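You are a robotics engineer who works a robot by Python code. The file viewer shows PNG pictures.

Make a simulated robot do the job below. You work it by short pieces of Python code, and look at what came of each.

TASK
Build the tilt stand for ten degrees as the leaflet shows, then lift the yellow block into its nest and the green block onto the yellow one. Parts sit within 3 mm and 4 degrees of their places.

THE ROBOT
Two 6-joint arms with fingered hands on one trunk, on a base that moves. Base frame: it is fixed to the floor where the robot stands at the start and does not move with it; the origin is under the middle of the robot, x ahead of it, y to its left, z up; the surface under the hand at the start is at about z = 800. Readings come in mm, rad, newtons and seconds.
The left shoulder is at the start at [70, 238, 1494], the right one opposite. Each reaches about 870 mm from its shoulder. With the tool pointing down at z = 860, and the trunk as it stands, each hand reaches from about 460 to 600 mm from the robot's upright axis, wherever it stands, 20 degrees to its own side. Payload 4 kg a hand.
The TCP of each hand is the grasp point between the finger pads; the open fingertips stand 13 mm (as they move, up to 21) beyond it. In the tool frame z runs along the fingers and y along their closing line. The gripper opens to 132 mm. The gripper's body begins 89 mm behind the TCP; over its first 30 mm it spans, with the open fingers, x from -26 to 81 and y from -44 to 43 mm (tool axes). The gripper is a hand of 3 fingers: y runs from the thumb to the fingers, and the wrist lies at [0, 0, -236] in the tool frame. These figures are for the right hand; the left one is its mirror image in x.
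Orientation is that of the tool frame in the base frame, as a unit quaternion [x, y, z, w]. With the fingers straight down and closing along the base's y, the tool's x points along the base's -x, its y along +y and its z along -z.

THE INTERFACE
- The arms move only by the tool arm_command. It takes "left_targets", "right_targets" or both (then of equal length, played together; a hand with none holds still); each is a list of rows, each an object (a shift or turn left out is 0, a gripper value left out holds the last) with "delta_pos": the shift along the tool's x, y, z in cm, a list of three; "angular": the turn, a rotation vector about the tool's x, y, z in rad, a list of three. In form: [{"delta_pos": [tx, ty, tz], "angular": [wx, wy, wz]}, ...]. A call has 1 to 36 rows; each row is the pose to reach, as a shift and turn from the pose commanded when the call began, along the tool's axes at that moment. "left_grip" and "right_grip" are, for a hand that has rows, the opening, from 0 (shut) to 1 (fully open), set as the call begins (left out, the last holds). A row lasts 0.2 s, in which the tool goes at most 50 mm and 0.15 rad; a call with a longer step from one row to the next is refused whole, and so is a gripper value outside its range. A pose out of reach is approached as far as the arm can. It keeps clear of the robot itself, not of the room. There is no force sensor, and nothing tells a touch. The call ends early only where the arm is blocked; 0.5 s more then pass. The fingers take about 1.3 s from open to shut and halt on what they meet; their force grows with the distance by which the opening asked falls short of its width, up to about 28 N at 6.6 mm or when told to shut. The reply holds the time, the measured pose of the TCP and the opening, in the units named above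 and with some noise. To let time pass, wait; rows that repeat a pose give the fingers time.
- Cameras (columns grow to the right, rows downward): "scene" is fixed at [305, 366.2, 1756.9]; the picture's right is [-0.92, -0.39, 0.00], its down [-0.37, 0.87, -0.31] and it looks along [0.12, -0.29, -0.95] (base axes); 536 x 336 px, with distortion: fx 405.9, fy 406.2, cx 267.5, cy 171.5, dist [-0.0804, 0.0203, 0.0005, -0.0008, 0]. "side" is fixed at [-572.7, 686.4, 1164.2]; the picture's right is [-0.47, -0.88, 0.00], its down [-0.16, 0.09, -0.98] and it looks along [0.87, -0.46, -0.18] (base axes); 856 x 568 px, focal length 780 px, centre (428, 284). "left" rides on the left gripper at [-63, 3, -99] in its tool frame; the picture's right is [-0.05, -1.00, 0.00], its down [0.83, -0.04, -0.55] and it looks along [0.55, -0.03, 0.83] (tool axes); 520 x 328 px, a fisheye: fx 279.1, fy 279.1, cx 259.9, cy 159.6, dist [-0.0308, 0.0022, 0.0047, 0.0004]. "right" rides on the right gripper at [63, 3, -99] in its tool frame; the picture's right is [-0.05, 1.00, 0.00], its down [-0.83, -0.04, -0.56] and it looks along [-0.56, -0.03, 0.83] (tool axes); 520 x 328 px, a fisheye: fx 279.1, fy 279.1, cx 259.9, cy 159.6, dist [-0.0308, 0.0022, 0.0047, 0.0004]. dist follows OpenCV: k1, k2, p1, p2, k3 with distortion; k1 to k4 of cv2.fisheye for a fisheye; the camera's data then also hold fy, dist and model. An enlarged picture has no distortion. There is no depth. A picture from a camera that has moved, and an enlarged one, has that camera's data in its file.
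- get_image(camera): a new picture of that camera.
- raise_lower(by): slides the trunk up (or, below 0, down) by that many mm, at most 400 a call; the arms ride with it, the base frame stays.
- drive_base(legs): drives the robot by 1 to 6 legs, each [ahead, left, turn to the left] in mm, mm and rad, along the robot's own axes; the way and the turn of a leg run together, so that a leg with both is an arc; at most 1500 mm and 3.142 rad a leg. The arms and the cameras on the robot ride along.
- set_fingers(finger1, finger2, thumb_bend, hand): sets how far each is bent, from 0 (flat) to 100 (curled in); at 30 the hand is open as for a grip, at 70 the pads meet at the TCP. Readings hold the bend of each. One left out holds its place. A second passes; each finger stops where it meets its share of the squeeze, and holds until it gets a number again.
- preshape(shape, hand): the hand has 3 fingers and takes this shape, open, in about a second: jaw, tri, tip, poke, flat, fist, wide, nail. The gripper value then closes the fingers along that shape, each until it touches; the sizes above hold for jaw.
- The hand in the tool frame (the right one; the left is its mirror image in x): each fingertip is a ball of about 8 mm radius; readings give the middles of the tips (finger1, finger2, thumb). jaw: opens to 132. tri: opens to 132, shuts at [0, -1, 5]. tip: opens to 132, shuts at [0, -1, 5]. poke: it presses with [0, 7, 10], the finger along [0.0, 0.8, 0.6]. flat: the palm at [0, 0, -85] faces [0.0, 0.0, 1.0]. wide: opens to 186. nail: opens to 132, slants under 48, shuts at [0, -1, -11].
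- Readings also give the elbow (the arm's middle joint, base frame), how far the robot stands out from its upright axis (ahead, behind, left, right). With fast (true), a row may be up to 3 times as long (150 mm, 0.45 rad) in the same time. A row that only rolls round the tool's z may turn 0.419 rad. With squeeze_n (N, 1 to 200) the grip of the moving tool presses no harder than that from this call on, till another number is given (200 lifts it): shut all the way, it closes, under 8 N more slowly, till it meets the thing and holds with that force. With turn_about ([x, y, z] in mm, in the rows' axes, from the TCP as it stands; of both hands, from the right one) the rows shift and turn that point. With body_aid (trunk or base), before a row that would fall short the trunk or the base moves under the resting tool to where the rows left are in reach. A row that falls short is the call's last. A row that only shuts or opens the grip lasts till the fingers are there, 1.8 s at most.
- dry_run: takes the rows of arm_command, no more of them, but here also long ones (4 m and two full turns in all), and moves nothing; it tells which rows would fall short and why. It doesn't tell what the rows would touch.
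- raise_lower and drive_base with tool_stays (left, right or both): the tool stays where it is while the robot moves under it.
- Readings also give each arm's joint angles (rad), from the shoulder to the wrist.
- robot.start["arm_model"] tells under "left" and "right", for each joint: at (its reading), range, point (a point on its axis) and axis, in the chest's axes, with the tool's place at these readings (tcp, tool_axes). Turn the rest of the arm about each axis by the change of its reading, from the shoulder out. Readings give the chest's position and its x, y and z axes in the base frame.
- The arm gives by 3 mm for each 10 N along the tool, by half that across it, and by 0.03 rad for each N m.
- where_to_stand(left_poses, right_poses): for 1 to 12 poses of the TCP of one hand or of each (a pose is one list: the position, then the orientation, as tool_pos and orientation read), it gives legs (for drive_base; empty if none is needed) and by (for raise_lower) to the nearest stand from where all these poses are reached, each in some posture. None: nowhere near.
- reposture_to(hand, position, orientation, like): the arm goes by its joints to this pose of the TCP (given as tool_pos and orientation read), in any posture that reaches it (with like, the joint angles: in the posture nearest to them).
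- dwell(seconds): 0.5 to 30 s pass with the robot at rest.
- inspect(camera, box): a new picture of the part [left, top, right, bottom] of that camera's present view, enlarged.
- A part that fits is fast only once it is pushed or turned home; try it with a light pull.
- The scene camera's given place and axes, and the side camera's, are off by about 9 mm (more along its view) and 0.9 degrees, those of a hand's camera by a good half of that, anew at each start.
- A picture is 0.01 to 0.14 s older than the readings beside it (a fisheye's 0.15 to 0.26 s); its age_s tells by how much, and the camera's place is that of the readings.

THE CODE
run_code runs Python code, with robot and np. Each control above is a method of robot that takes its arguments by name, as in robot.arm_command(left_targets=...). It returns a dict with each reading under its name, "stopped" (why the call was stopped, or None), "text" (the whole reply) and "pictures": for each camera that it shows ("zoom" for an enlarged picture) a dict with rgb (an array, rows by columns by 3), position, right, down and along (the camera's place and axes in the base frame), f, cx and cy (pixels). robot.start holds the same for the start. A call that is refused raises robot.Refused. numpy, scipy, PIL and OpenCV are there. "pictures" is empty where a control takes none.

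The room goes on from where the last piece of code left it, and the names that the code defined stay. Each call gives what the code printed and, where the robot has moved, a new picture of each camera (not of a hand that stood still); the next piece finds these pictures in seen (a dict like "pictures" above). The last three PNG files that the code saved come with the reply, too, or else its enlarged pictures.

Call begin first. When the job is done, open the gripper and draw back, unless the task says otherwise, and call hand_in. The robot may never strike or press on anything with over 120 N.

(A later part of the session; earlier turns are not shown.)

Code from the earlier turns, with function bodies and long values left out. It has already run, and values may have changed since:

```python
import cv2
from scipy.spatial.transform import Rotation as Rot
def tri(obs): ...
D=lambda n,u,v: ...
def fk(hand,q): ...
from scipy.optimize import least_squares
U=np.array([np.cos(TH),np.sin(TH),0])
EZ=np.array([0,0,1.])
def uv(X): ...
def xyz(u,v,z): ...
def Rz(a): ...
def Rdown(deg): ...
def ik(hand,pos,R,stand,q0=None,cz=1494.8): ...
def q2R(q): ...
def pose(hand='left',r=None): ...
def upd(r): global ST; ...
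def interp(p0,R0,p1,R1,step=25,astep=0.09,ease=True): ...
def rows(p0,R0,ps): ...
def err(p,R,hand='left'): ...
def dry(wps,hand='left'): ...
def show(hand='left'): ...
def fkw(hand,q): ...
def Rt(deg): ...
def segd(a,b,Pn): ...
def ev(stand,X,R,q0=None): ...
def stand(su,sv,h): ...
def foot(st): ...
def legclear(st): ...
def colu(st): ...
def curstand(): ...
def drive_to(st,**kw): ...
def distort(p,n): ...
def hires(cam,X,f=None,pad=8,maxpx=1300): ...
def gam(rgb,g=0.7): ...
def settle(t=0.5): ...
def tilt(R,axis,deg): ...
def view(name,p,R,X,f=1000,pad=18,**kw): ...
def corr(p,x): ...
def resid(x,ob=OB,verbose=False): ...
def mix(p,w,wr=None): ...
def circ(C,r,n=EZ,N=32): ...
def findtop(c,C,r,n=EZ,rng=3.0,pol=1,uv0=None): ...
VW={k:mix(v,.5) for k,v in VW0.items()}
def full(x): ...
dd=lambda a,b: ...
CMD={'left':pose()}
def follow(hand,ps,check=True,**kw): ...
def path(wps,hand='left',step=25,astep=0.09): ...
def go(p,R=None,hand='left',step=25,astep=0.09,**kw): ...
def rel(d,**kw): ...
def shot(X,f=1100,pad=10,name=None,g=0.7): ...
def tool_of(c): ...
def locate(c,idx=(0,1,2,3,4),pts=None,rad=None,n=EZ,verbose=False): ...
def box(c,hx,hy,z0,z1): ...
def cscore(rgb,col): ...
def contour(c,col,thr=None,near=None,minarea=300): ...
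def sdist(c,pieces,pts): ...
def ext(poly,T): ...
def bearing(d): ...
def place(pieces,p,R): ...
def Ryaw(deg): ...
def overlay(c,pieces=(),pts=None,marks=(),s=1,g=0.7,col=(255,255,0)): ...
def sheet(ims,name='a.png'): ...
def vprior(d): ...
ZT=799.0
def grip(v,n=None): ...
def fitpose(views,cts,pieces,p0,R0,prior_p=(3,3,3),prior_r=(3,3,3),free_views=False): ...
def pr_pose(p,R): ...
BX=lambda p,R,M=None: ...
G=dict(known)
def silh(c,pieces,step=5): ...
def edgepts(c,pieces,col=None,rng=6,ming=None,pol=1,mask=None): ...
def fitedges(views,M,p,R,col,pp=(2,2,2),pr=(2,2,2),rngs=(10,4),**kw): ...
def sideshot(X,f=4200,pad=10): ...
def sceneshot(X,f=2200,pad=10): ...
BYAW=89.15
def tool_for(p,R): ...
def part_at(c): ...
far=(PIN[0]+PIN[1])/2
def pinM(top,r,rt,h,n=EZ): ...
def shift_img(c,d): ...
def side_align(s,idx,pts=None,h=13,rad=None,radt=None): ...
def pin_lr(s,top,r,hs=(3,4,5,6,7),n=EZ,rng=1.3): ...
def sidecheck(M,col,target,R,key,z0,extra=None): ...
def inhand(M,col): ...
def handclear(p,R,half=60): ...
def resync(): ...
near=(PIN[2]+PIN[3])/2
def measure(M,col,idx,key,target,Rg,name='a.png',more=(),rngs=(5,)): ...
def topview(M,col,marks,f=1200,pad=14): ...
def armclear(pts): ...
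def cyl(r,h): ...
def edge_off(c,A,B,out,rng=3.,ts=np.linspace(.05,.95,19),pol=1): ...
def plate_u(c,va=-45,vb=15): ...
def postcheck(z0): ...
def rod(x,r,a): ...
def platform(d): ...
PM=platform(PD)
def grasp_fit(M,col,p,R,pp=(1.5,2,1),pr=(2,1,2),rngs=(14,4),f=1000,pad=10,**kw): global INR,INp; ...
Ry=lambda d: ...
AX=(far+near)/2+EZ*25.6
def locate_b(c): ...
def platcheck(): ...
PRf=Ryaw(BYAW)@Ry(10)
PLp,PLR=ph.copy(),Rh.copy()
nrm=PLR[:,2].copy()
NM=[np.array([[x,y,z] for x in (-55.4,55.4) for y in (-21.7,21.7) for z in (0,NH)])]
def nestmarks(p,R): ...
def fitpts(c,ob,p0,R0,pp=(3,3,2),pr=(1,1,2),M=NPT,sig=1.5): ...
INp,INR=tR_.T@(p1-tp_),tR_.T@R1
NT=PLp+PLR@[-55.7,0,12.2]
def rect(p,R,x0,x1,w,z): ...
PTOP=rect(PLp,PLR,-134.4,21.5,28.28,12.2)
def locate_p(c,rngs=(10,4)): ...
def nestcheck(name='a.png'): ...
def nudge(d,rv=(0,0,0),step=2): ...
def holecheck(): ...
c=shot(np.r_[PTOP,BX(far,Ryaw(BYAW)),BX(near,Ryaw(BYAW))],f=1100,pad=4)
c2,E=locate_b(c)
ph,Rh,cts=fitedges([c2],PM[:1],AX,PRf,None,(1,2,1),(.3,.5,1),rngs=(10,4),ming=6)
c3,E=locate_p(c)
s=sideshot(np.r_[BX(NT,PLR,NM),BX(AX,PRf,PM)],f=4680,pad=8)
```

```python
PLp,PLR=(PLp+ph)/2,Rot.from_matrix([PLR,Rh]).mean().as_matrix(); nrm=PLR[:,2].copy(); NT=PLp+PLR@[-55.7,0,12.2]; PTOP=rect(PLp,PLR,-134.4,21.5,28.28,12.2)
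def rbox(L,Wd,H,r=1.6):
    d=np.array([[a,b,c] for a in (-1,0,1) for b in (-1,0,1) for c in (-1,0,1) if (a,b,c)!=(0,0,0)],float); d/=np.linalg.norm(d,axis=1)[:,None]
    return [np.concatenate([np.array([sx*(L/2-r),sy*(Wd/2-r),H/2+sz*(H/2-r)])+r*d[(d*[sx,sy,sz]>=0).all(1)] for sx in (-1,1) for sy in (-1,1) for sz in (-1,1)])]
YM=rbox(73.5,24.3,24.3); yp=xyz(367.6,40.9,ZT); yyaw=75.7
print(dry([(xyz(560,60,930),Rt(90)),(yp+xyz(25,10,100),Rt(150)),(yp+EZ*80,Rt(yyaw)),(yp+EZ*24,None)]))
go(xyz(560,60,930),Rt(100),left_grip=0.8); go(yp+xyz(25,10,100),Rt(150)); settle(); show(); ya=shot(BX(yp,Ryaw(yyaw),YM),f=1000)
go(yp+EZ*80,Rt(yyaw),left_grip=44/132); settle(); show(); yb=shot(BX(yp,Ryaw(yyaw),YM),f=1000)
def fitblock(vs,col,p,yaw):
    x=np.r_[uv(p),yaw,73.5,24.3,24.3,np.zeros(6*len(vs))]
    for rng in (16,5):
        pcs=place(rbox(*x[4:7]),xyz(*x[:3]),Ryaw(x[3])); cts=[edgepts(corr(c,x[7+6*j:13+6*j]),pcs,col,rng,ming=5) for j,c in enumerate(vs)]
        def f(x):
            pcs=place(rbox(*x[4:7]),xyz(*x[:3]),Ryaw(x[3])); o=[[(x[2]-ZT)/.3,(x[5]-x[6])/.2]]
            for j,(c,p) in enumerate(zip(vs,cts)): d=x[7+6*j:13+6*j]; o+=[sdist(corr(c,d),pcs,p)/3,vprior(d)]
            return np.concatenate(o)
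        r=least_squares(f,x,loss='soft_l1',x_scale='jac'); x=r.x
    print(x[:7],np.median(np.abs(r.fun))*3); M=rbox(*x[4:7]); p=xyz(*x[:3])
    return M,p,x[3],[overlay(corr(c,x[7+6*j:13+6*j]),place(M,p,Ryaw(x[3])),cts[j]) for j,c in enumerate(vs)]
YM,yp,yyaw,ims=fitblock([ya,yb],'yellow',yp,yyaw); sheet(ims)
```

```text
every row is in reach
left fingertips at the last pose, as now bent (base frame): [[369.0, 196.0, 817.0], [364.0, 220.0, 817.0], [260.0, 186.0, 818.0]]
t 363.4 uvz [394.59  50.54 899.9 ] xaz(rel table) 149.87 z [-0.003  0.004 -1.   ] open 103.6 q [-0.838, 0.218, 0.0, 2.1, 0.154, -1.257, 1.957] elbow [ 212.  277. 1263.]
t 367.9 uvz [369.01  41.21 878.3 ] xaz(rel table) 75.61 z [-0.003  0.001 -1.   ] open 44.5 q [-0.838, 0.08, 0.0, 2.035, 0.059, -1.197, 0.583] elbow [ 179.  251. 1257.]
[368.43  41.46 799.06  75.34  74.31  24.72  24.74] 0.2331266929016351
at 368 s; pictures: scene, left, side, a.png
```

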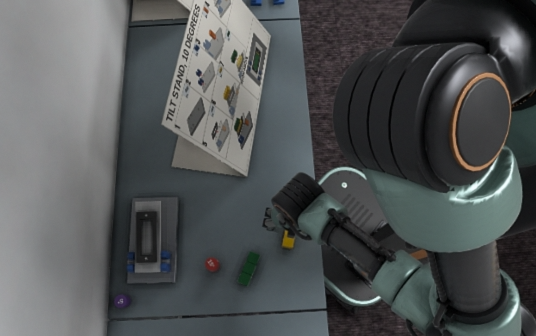

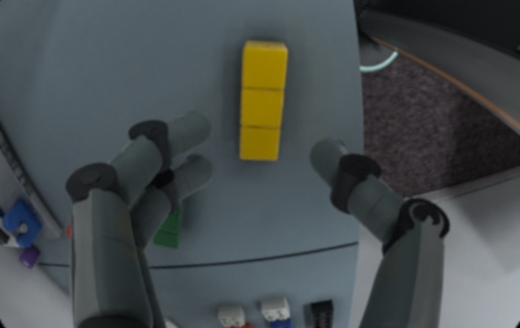

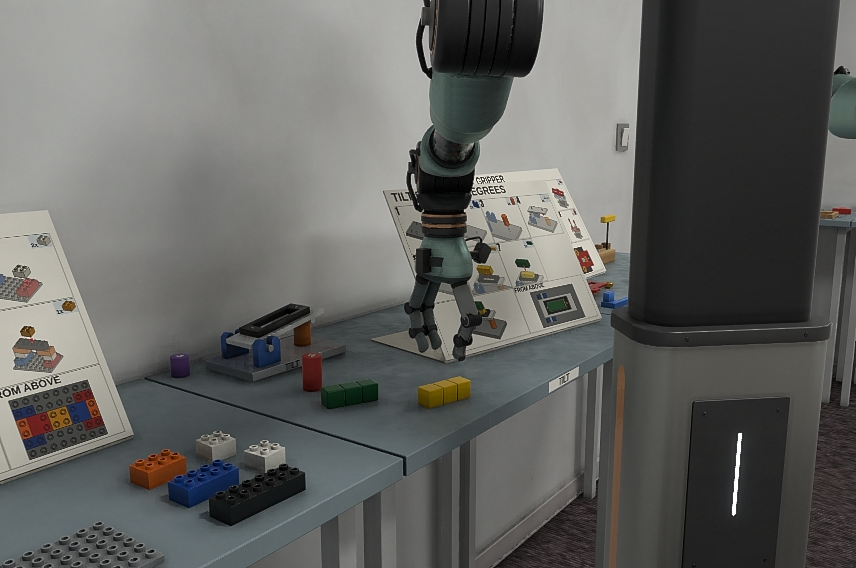

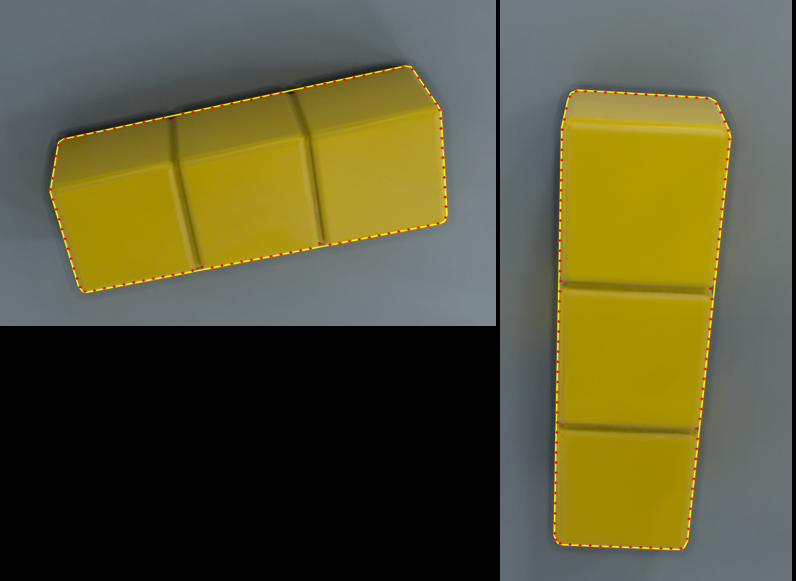

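```python
go(yp+EZ*45,Rt(yyaw),step=10); settle()
c=shot(BX(yp,Ryaw(yyaw),YM),f=800); p1,R1,cts=fitedges([c],YM,yp,Ryaw(yyaw),'yellow',(2,2,1),(.1,.1,1),rngs=(12,4)); tp_,tR_=tool_of(c); d=tR_.T@(p1-tp_); print('in tool',d)
rel(CMD['left'][1]@(d-[0,-.6,25]),step=6); settle(); show(); grip(0,14); settle()
i0=grasp_fit(YM,'yellow',p1,R1,f=800)
rel([0,0,12],step=4); rel([0,0,70],step=12); settle(); show()
i1=grasp_fit(YM,'yellow',*part_at(shot(pose()[0],pad=5,f=300)),pp=(1,1,1),pr=(2,2,1),rngs=(10,4),f=800)
sheet([i0,i1])
```

```text
fit shift [-0.25 -0.06 -0.1 ] deg [ 0.   -0.    0.04] median px 0.10212396589730588
  fit shift [-0.25 -0.06 -0.1 ] deg [ 0.01 -0.    0.04] median px 0.007760891820623783
in tool [-1.2  -0.72 45.77]
t 372.3 uvz [368.31  39.55 822.8 ] xaz(rel table) 75.61 z [-0.003  0.001 -1.   ] open 44.5 q [-0.749, 0.058, 0.0, 1.812, 0.051, -1.065, 0.559] elbow [ 189.  226. 1241.]
opening 22.6 [[-12.0, 19.6, 5.4], [12.9, 19.3, 5.2], [-0.3, -18.1, 4.1]]
  fit shift [-0.2  -1.04 -1.04] deg [ 1.23 -1.49  0.36] median px 0.23315367380551422
  fit shift [-0.43 -1.07 -0.66] deg [ 1.25 -0.71  0.44] median px 0.30991252701851835
in tool [ 0.78  0.74 24.84] [ 1.07  0.76 -0.26]
t 378.7 uvz [368.87  41.38 905.  ] xaz(rel table) 75.61 z [-0.003  0.001 -1.   ] open 22.0 q [-0.876, 0.096, 0.0, 2.135, 0.065, -1.258, 0.597] elbow [ 178.  260. 1267.]
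  fit shift [-0.03  0.03  0.18] deg [0.28 0.12 0.07] median px 0.31523383578621633
  fit shift [-0.03  0.04  0.19] deg [0.31 0.14 0.07] median px 0.24536511323765353
in tool [ 0.74  0.7  24.65] [ 1.37  0.62 -0.34]
at 379 s; pictures: scene, left, side, a.png
```

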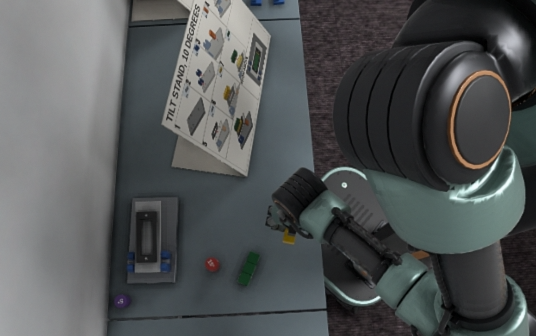

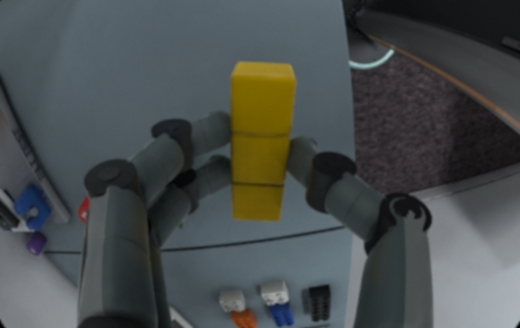

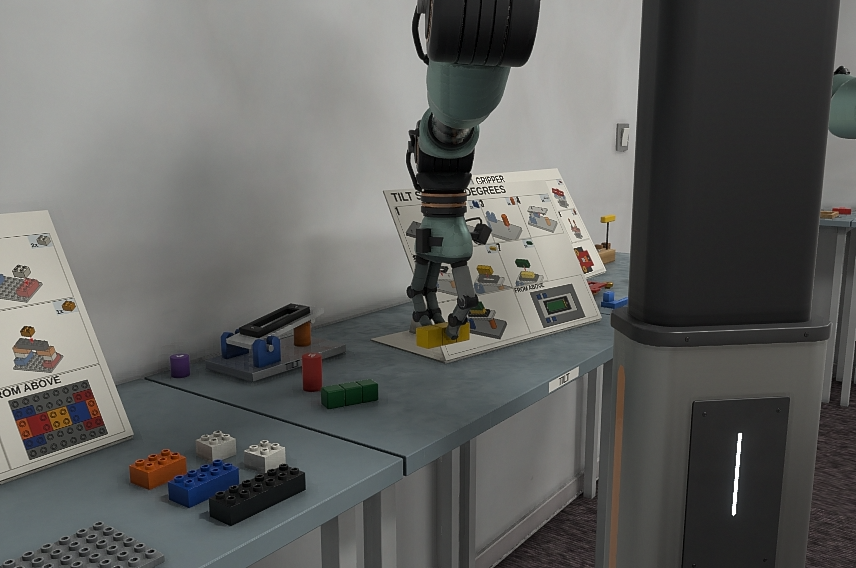

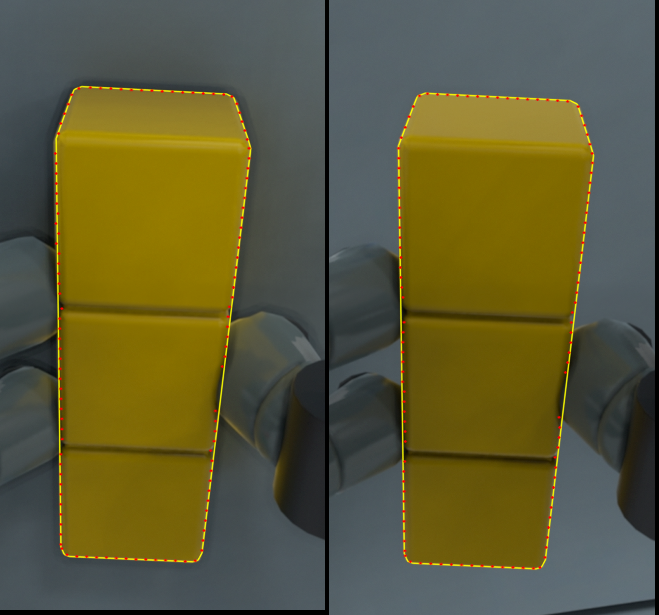

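```python
go(xyz(480,45,935),Rt(85),step=18); go(xyz(685,50,940),Rt(89.3),step=18)
go(*tool_for(NT+nrm*36,PLR),step=8,astep=.04); go(*tool_for(NT+nrm*14.5,PLR),step=5); settle(); show()
def blockcheck(M,col,T,name='a.png'):
    global INp,INR
    c=shot(np.r_[PTOP,BX(*part_at(shot(pose()[0],pad=5,f=300)),M)],f=900,pad=4); c,E=locate_p(c); p,R=part_at(c)
    p,R,cts=fitedges([c],M,p,R,col,(1,1,1),(1,1,1),rngs=(6,),ming=8)
    d=PLR.T@(p-T); print('block off (platform axes)',d,np.degrees(Rot.from_matrix(PLR.T@R).as_rotvec()))
    s=sideshot(np.r_[BX(p,R,M),BX(NT,PLR,NM)],f=4680,pad=7); s=shift_img(s,[-1.3,-4.6])
    e=np.zeros(2)
    for rng in (9,4):
        E=edgepts(s,place(M,p+PLR@[e[0],0,e[1]],R),col,rng,ming=6)
        e=least_squares(lambda e:sdist(s,place(M,p+PLR@[e[0],0,e[1]],R),E),e,loss='cauchy',f_scale=1).x
    print('side camera: x',round(d[0]+e[0],2),'z',round(d[2]+e[1],2))
    sheet([overlay(c,place(M,p,R),None,nestmarks(NT,PLR),g=.7),overlay(s,place(M,p+PLR@[e[0],0,e[1]],R),None,nestmarks(NT,PLR)[2:3],s=1.8,g=.8)],name); return p,R
p,R=blockcheck(YM,'yellow',NT)
```

```text
t 389.7 uvz [690.13  54.71 902.  ] xaz(rel table) 89.02 z [ 0.026 -0.183 -0.983] open 20.7 q [-0.298, 0.799, 0.0, 1.443, 0.976, -1.051, 0.618] elbow [ 449.  264. 1274.]
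  locate_p shift [-0.29 -1.43 -0.54] n 278 med 0.2371139741848687
  fit shift [ 0.06  0.51 -0.35] deg [-0.26 -0.29  0.13] median px 0.2370544031909958
block off (platform axes) [-0.   -0.11 15.04] [-0.42 -0.43  0.03]
side camera: x 0.21 z 14.76
at 390 s; pictures: scene, left, side, a.png
```

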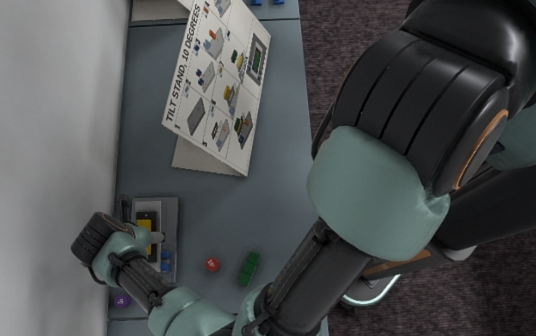

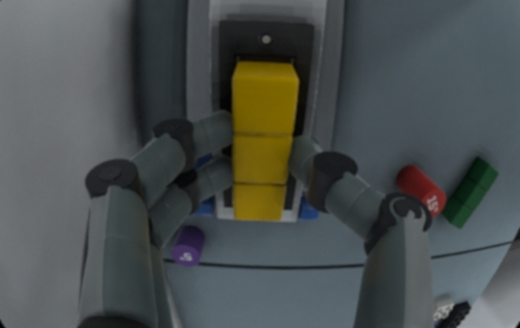

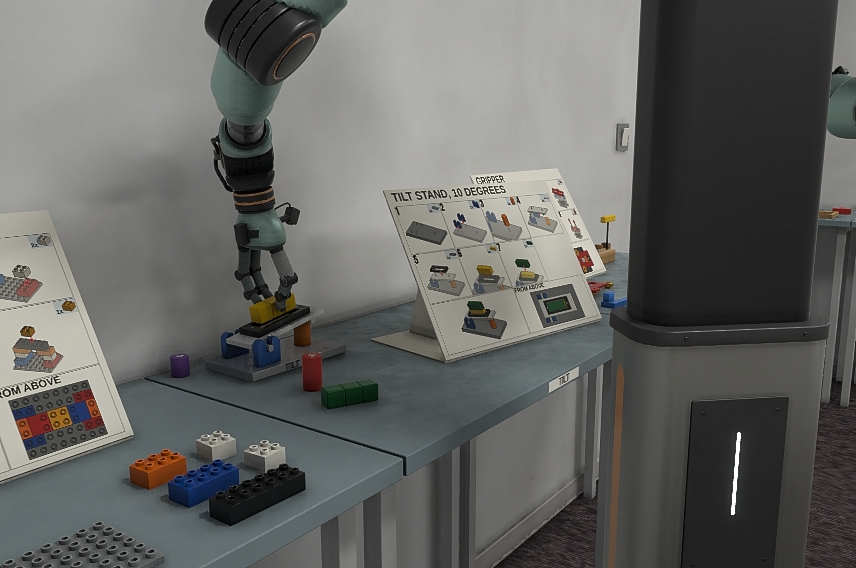

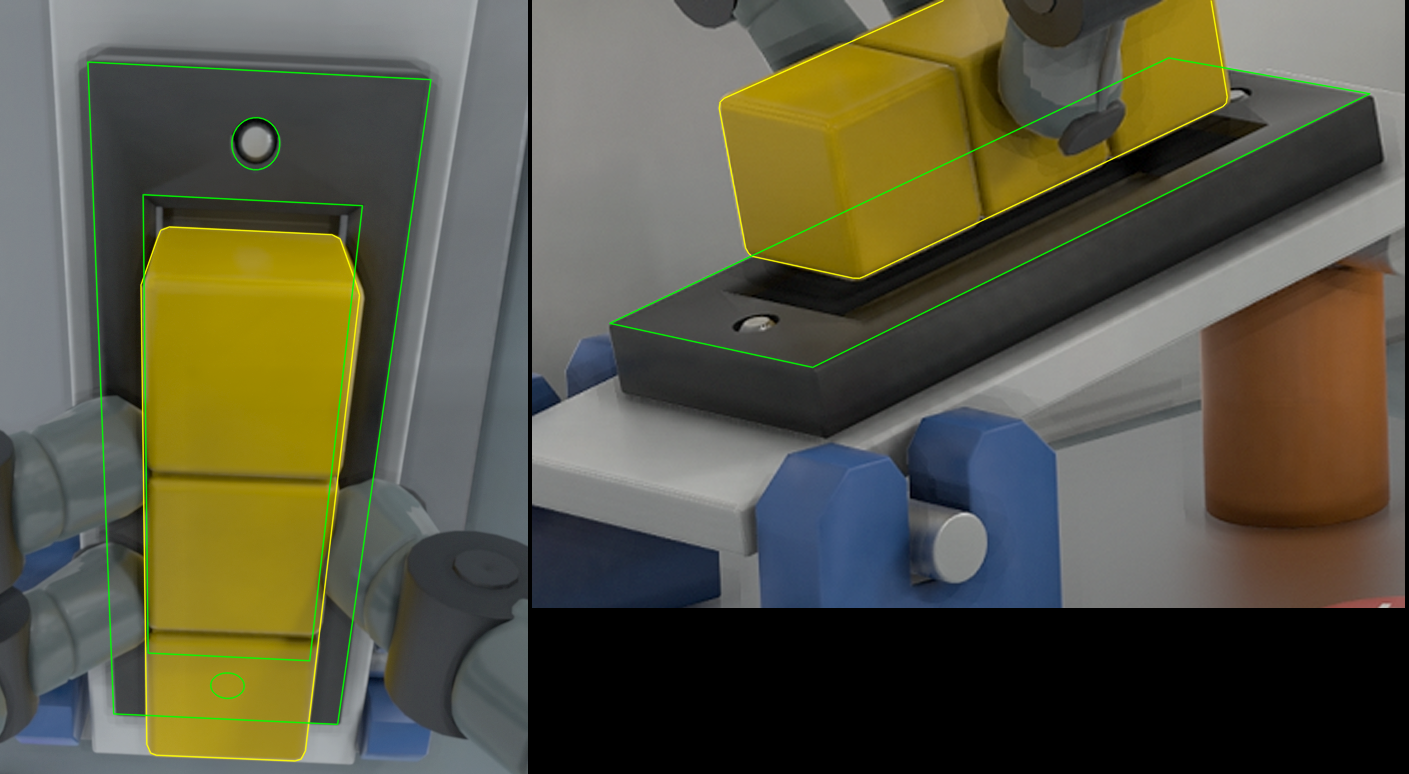

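```python
nudge([0,0,-9],[.3,.3,0],step=2); settle(); show(); p,R=blockcheck(YM,'yellow',NT)
```

```text
t 392.2 uvz [689.2   53.04 892.1 ] xaz(rel table) 88.85 z [ 0.015 -0.192 -0.981] open 20.7 q [-0.272, 0.768, 0.0, 1.396, 0.976, -1.051, 0.576] elbow [ 447.  255. 1262.]
  locate_p shift [-0.18 -0.74 -0.23] n 306 med 0.1338993633462735
  fit shift [ 0.2   0.52 -0.23] deg [-0.2   0.02  0.17] median px 0.33662552723342287
block off (platform axes) [0.46 0.63 5.06] [0.18 0.41 0.18]
side camera: x 0.36 z 5.71
at 392 s; pictures: scene, left, side, a.png
```

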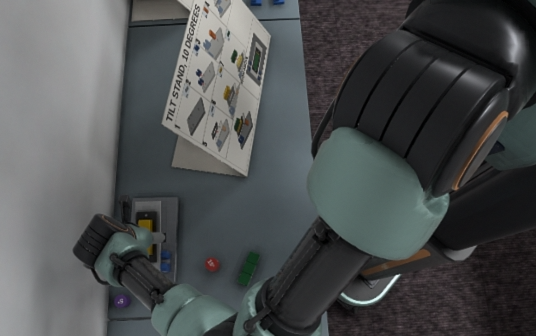

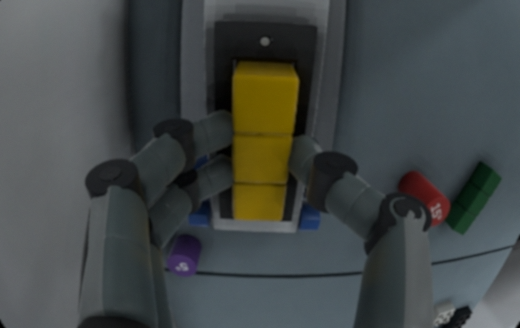

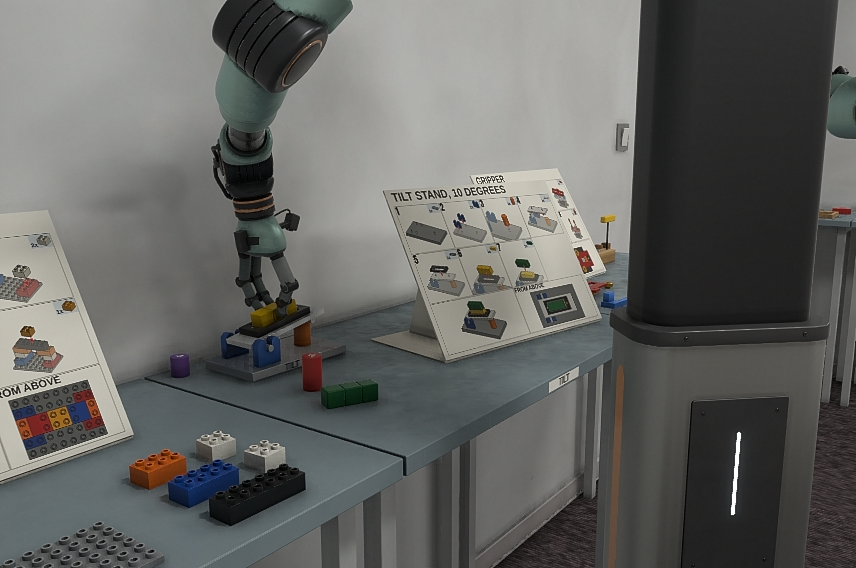

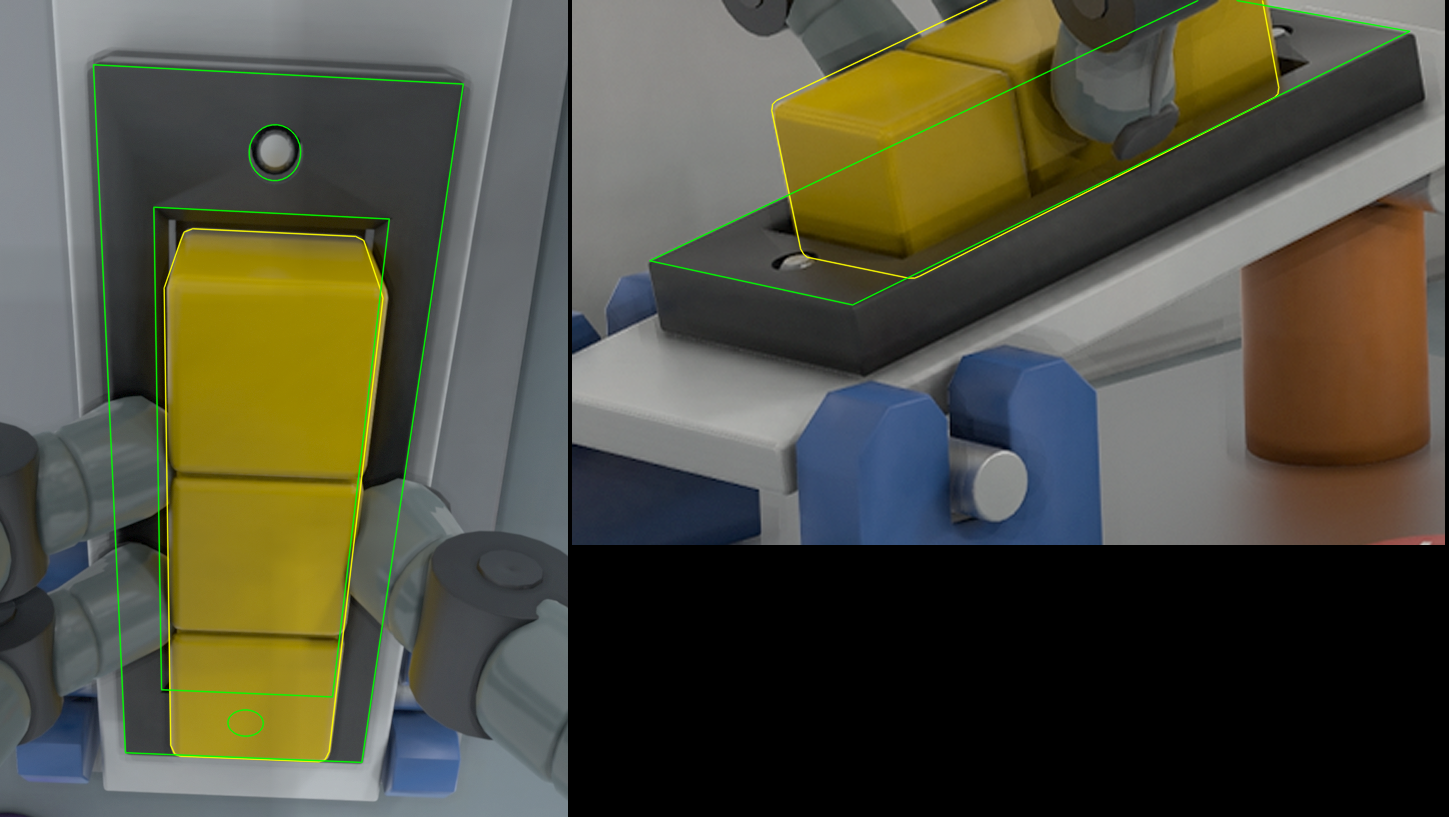

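```python
nudge([-0.2,-0.4,-5.6],step=1.5); settle(); show()
grip(42/132); settle(); rel(nrm*35,step=7); go(xyz(688,30,955),tilt(Rt(89.15),U,-8),left_grip=0.7); settle(); show()
def seatcheck(items,name='a.png'):
    c=shot(np.r_[PTOP,BX(far,Ryaw(BYAW)),BX(near,Ryaw(BYAW)),BX(items[-1][2],PLR,items[-1][0])],f=1100,pad=4); c,E=locate_p(c); out=[]; pcs=[]; pcs2=[]
    s=sideshot(np.r_[BX(items[-1][2],PLR,items[-1][0]),BX(AX,PRf,PM)],f=4680,pad=9); s=shift_img(s,[-1.3,-4.6])
    for M,col,T in items:
        p,R,cts=fitedges([c,s],M,T,PLR,col,(2,2,1),(1,1,2),rngs=(10,4),ming=7); out.append((p,R)); pcs+=place(M,p,R)
        print(col,'off (platform axes)',PLR.T@(p-T),np.degrees(Rot.from_matrix(PLR.T@R).as_rotvec()))
    sheet([overlay(c,pcs,None,nestmarks(NT,PLR)[:3],g=.7),overlay(s,pcs,None,s=1.5,g=.8)],name); return out
(ypl,yRl),=seatcheck([(YM,'yellow',NT)])
```

```text
t 394.4 uvz [690.56  51.94 889.8 ] xaz(rel table) 88.77 z [ 0.012 -0.191 -0.982] open 21.3 q [-0.255, 0.757, 0.0, 1.375, 0.969, -1.056, 0.56] elbow [ 449.  252. 1261.]
opening 44.2 [[-12.0, 28.3, 5.2], [11.8, 30.7, 5.1], [0.3, -31.1, 4.0]]
t 399.9 uvz [687.51  30.17 953.7 ] xaz(rel table) 89.11 z [ 0.004 -0.143 -0.99 ] open 88.8 q [-0.291, 0.876, 0.0, 1.614, 0.969, -1.201, 0.784] elbow [ 466.  270. 1290.]
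  locate_p shift [-0.82 -0.42 -0.22] n 411 med 0.020265168371224718
  fit shift [ 0.71 -0.51  0.31] deg [ 0.38 -0.4   0.08] median px 0.5123298028216254
  fit shift [ 0.67 -0.33  0.38] deg [ 0.86 -0.38  0.06] median px 0.495309482091443
yellow off (platform axes) [ 0.67 -0.33  0.38] [ 0.86 -0.38  0.06]
at 400 s; pictures: scene, left, side, a.png
```

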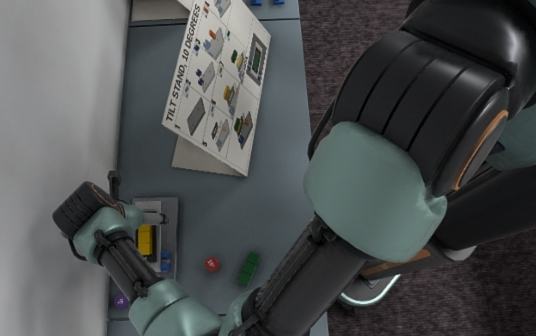

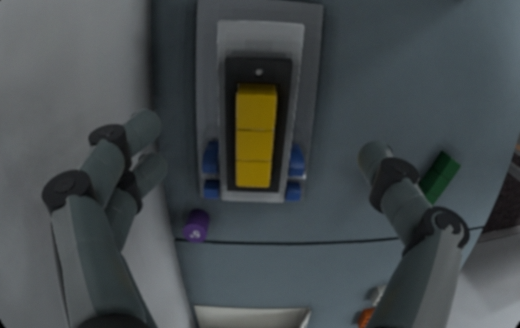

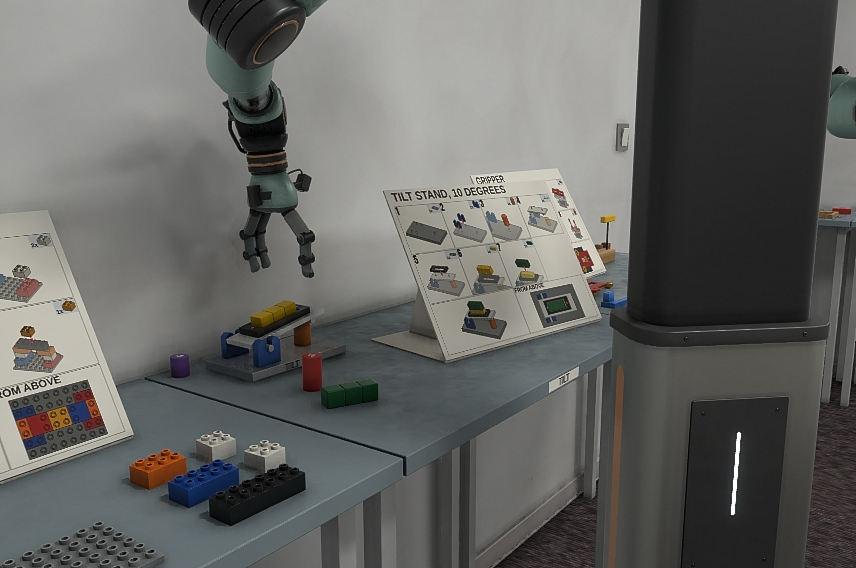

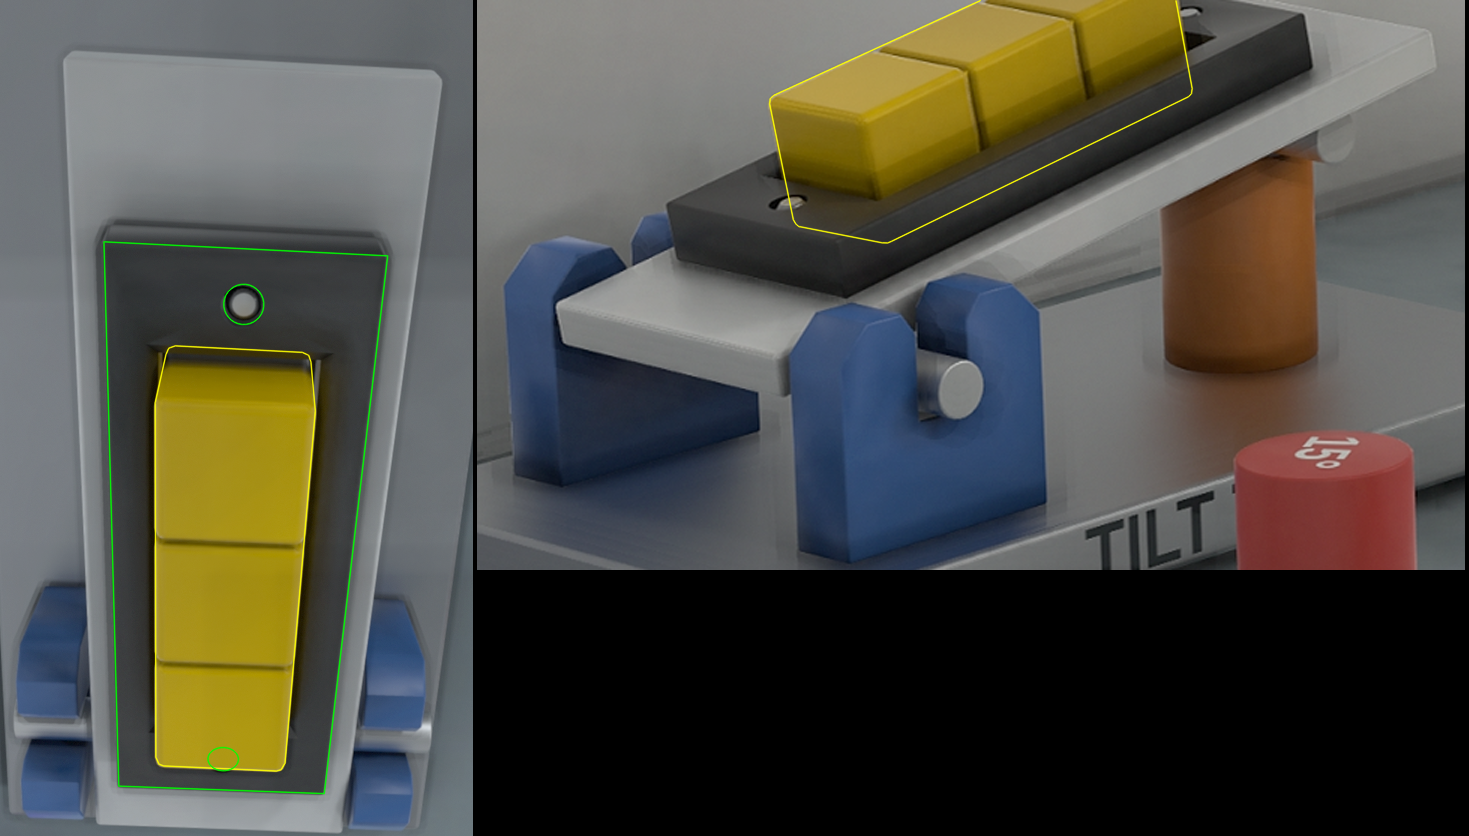

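```python
gp=xyz(467,122,ZT); gyaw=65.4
go(xyz(560,90,945),Rt(100)); go(gp+xyz(20,10,105),Rt(150)); settle(); show(); ga=shot(BX(gp,Ryaw(gyaw),YM),f=1000)
go(gp+EZ*85,Rt(gyaw),left_grip=35/132); settle(); show(); gb=shot(BX(gp,Ryaw(gyaw),YM),f=1000)
GM,gp,gyaw,ims=fitblock([ga,gb],'green',gp,gyaw); print('red post in the grasp frame',Rt(gyaw).T@(G['red']-gp)); sheet(ims)
```

```text
t 405.9 uvz [487.29 132.94 903.9 ] xaz(rel table) 149.99 z [-0.004 -0.003 -1.   ] open 88.8 q [-0.923, 0.838, 0.0, 1.983, 0.579, -0.965, 2.211] elbow [ 374.  350. 1339.]
t 410.7 uvz [467.15 121.51 884.2 ] xaz(rel table) 65.3 z [-0.001 -0.003 -1.   ] open 35.9 q [-0.871, 0.663, 0.0, 1.95, 0.485, -1.019, 0.635] elbow [ 334.  338. 1308.]
[468.32 121.97 799.04  65.39  74.08  24.42  24.47] 0.24825587469291577
red post in the grasp frame [ 23.36  77.5  -49.3 ]
at 411 s; pictures: scene, left, side, a.png
```

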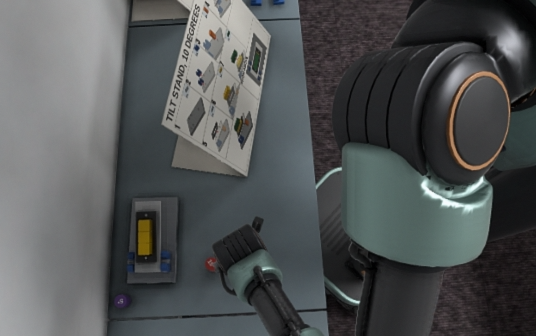

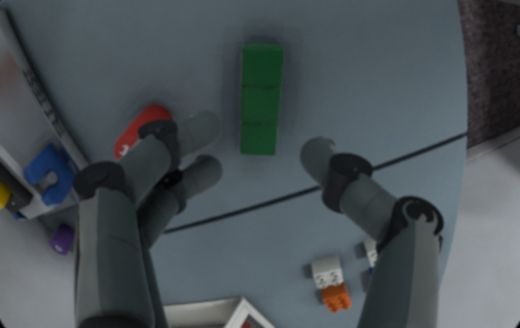

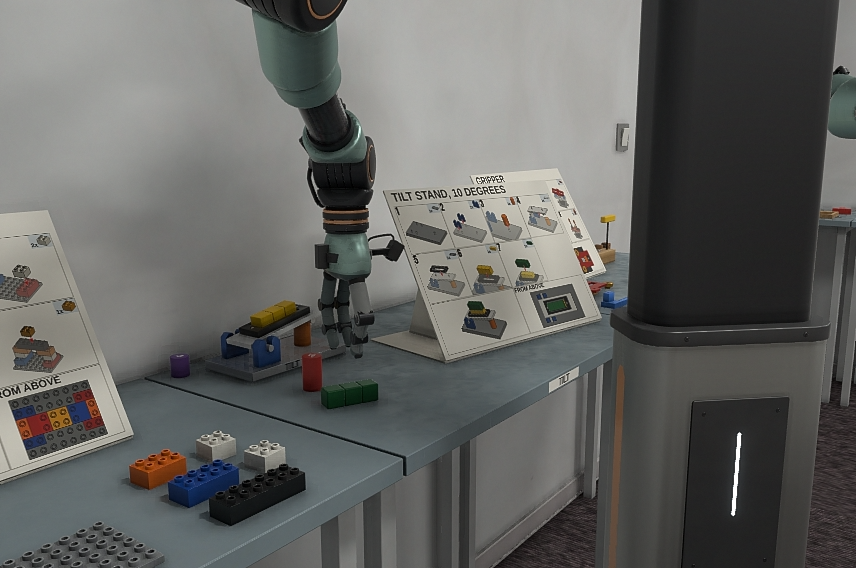

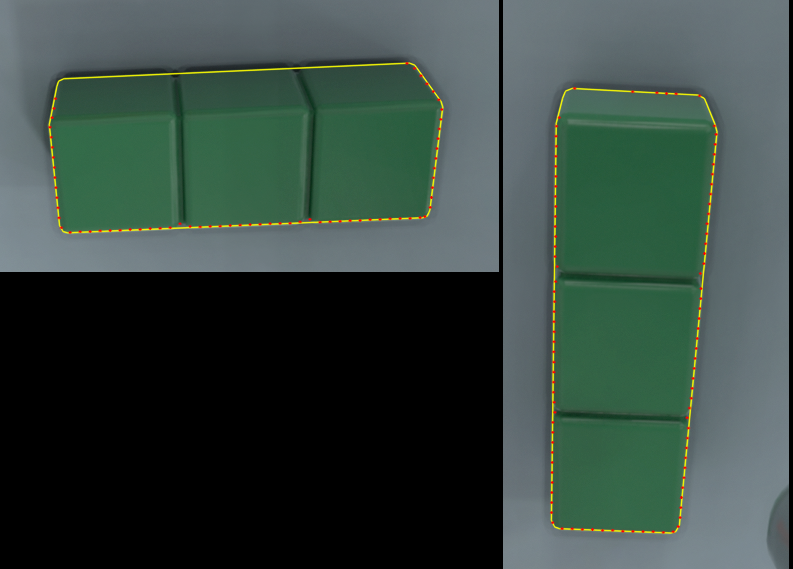

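```python
GM=YM
go(gp+EZ*48,Rt(gyaw),step=10,left_grip=32/132); settle(); show()
c=shot(BX(gp,Ryaw(gyaw),GM),f=800); p1,R1,cts=fitedges([c],GM,gp,Ryaw(gyaw),'green',(2,2,1),(.1,.1,1),rngs=(12,4),ming=3); tp_,tR_=tool_of(c); d=tR_.T@(p1-tp_); print('in tool',d)
rel(CMD['left'][1]@(d-[0,0,23]),step=5); settle(); show(); grip(0,14); settle()
rel([0,0,12],step=4); rel([0,0,75],step=12); settle(); show()
INp=np.array([0,0.3,23.]); INR=np.diag([1.,-1,-1])
i1=grasp_fit(GM,'green',*part_at(shot(pose()[0],pad=5,f=300)),pp=(1.5,2,1),pr=(2,1.5,1),rngs=(14,4),f=900,ming=3)
sheet([i1])
```

```text
t 412.9 uvz [468.84 122.02 847.7 ] xaz(rel table) 65.3 z [-0.001 -0.003 -1.   ] open 31.7 q [-0.785, 0.546, 0.0, 1.805, 0.456, -0.991, 0.51] elbow [ 316.  316. 1279.]
  fit shift [ 1.01  0.3  -1.96] deg [ 0.   -1.03 -0.09] median px 0.43902004718947296
  fit shift [ 0.84  0.29 -1.77] deg [ 0.   -0.05 -0.05] median px 0.528339797175434
in tool [ 0.27 -0.63 49.72]
t 415.4 uvz [467.85 122.28 821.8 ] xaz(rel table) 65.3 z [-0.001 -0.003 -1.   ] open 31.7 q [-0.728, 0.482, 0.0, 1.698, 0.438, -0.955, 0.436] elbow [ 300.  300. 1261.]
opening 21.9 [[-11.2, 17.7, 5.1], [11.9, 18.0, 5.0], [-0.3, -19.2, 3.0]]
t 421.5 uvz [468.78 123.5  908.5 ] xaz(rel table) 65.3 z [-0.001 -0.003 -1.   ] open 21.9 q [-0.932, 0.773, 0.0, 2.035, 0.513, -1.014, 0.742] elbow [ 357.  354. 1334.]
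  fit shift [ 0.16  0.38 -0.18] deg [ 0.9  -0.93 -0.45] median px 0.3666683434144602
  fit shift [ 0.15  0.41 -0.17] deg [ 0.97 -0.92 -0.45] median px 0.2744236058704814
in tool [ 0.15 -0.11 23.17] [0.97 0.92 0.45]
at 422 s; pictures: scene, left, side, a.png
```

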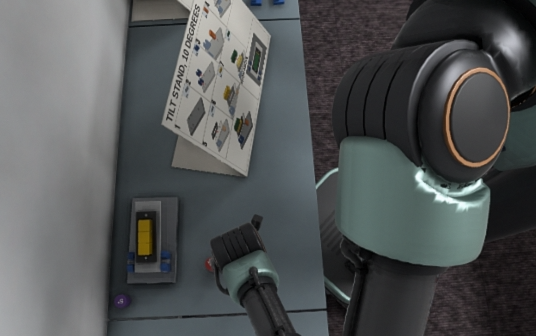

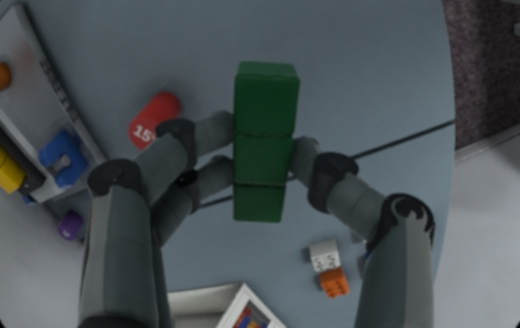

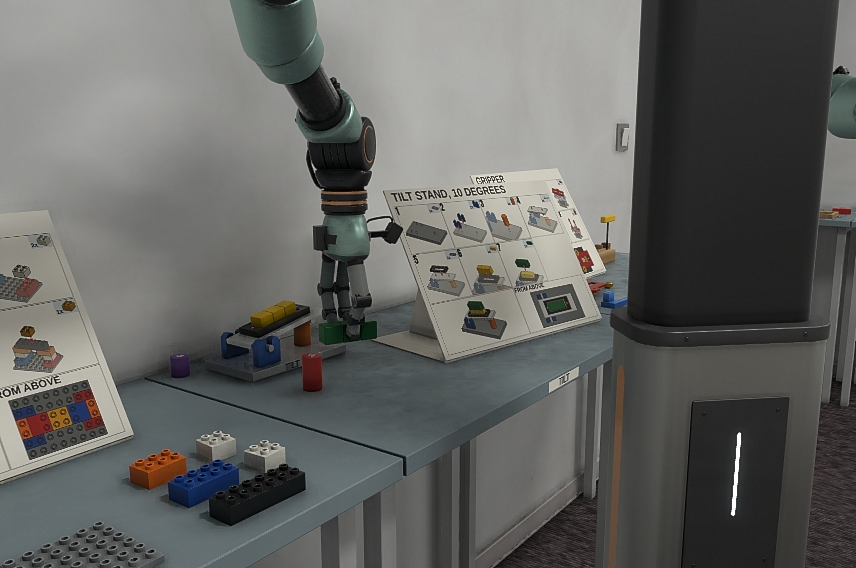

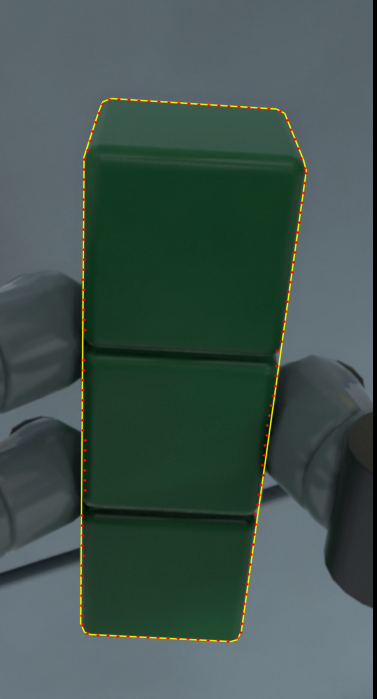

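```python
GT=NT+PLR@[0.2,-0.1,24.7]
go(xyz(520,90,950),Rt(80),step=15); go(xyz(685,55,958),Rt(89.3),step=18)
go(*tool_for(GT+nrm*28,PLR),step=8,astep=.04); go(*tool_for(GT+nrm*5.5,PLR),step=5); settle(); show()
p,R=blockcheck(GM,'green',GT)
```

```text
t 431.4 uvz [690.18  58.69 915.3 ] xaz(rel table) 89.72 z [ 0.011 -0.19  -0.982] open 22.2 q [-0.333, 0.853, 0.0, 1.482, 1.037, -1.049, 0.649] elbow [ 458.  275. 1288.]
  locate_p shift [-0.83 -0.91 -0.28] n 223 med 0.0492379597138779
  fit shift [ 0.3   0.03 -0.54] deg [-0.48 -0.65 -0.22] median px 0.5380172009342914
block off (platform axes) [1.33 1.36 5.49] [-0.23 -0.62 -0.27]
side camera: x 0.15 z 6.39
at 431 s; pictures: scene, left, side, a.png
```

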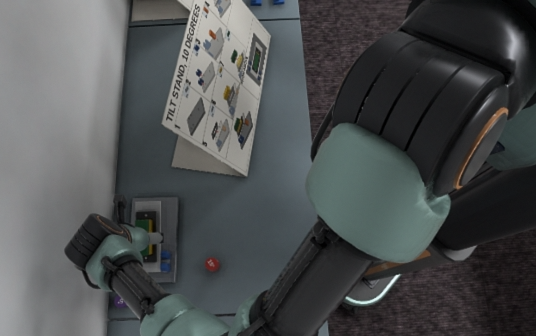

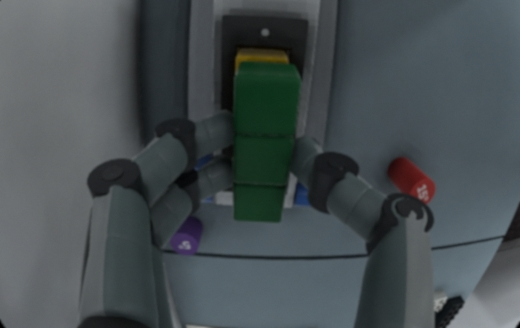

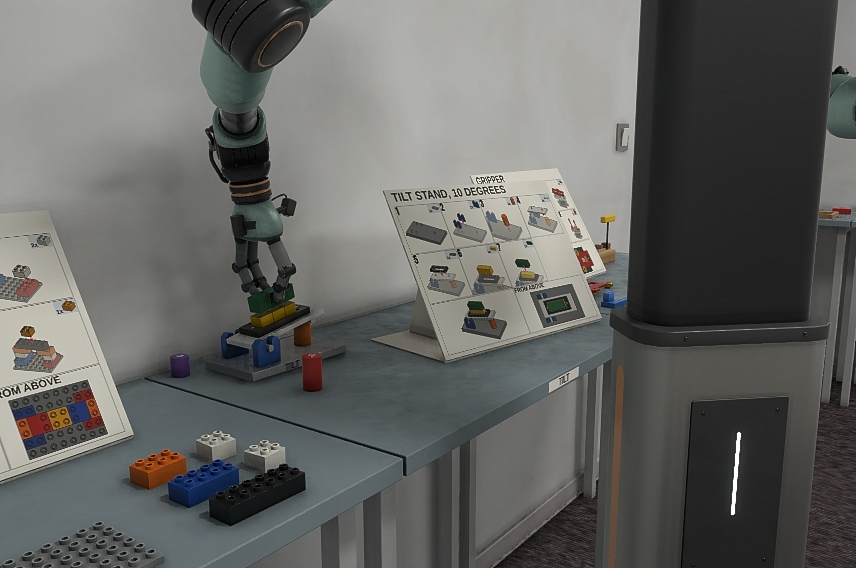

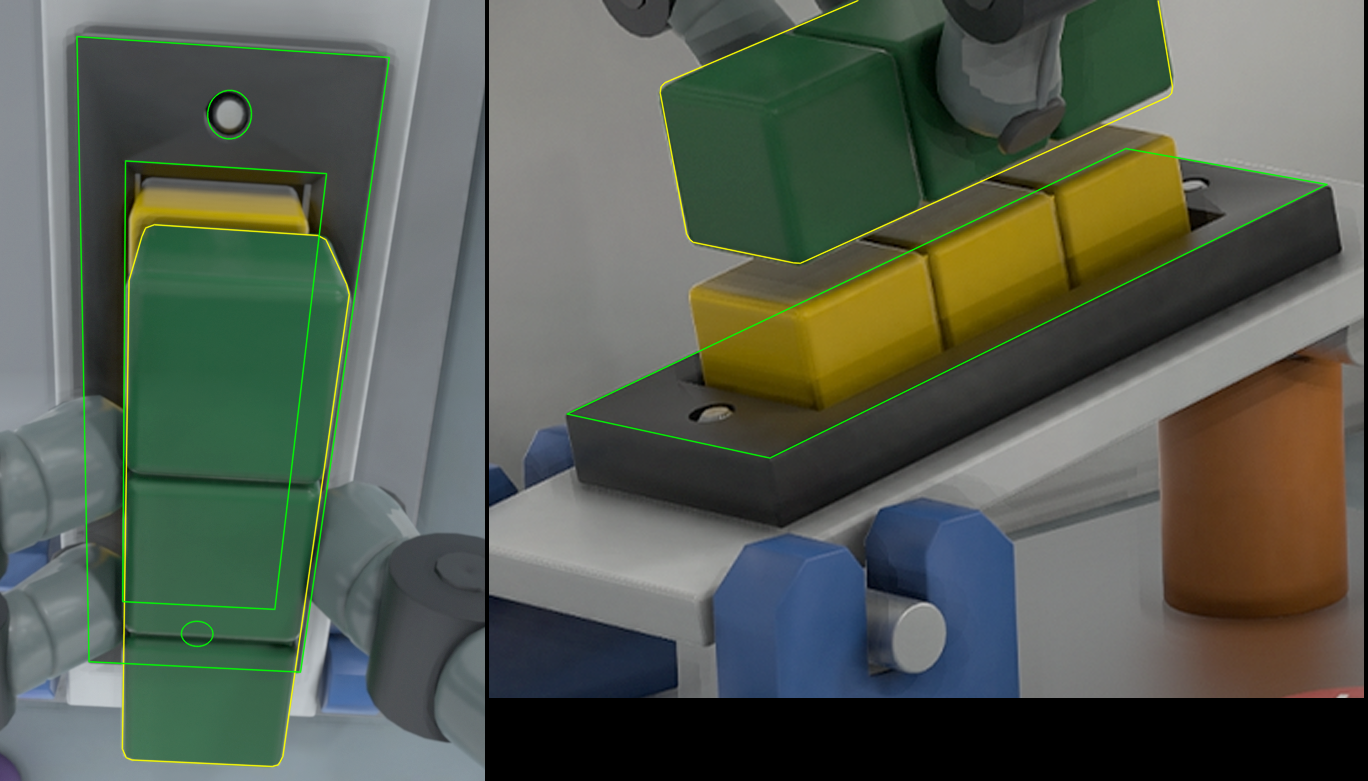

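```python
nudge([-0.5,-1.4,-4.2],[0,.3,.15],step=1.5); settle(); show(); p,R=blockcheck(GM,'green',GT)
```

```text
t 433.1 uvz [693.07  55.49 911.4 ] xaz(rel table) 89.72 z [ 0.011 -0.19  -0.982] open 22.2 q [-0.311, 0.836, 0.0, 1.457, 1.025, -1.056, 0.632] elbow [ 456.  271. 1282.]
  locate_p shift [-1.04 -0.27 -0.41] n 232 med 0.059011350484126986
  fit shift [ 0.49 -0.01 -0.77] deg [-0.55 -0.71 -0.22] median px 0.42988913042999854
block off (platform axes) [ 0.24 -1.35  1.52] [-0.34 -0.73 -0.28]
side camera: x -0.72 z 2.38
at 433 s; pictures: scene, left, side, a.png
```

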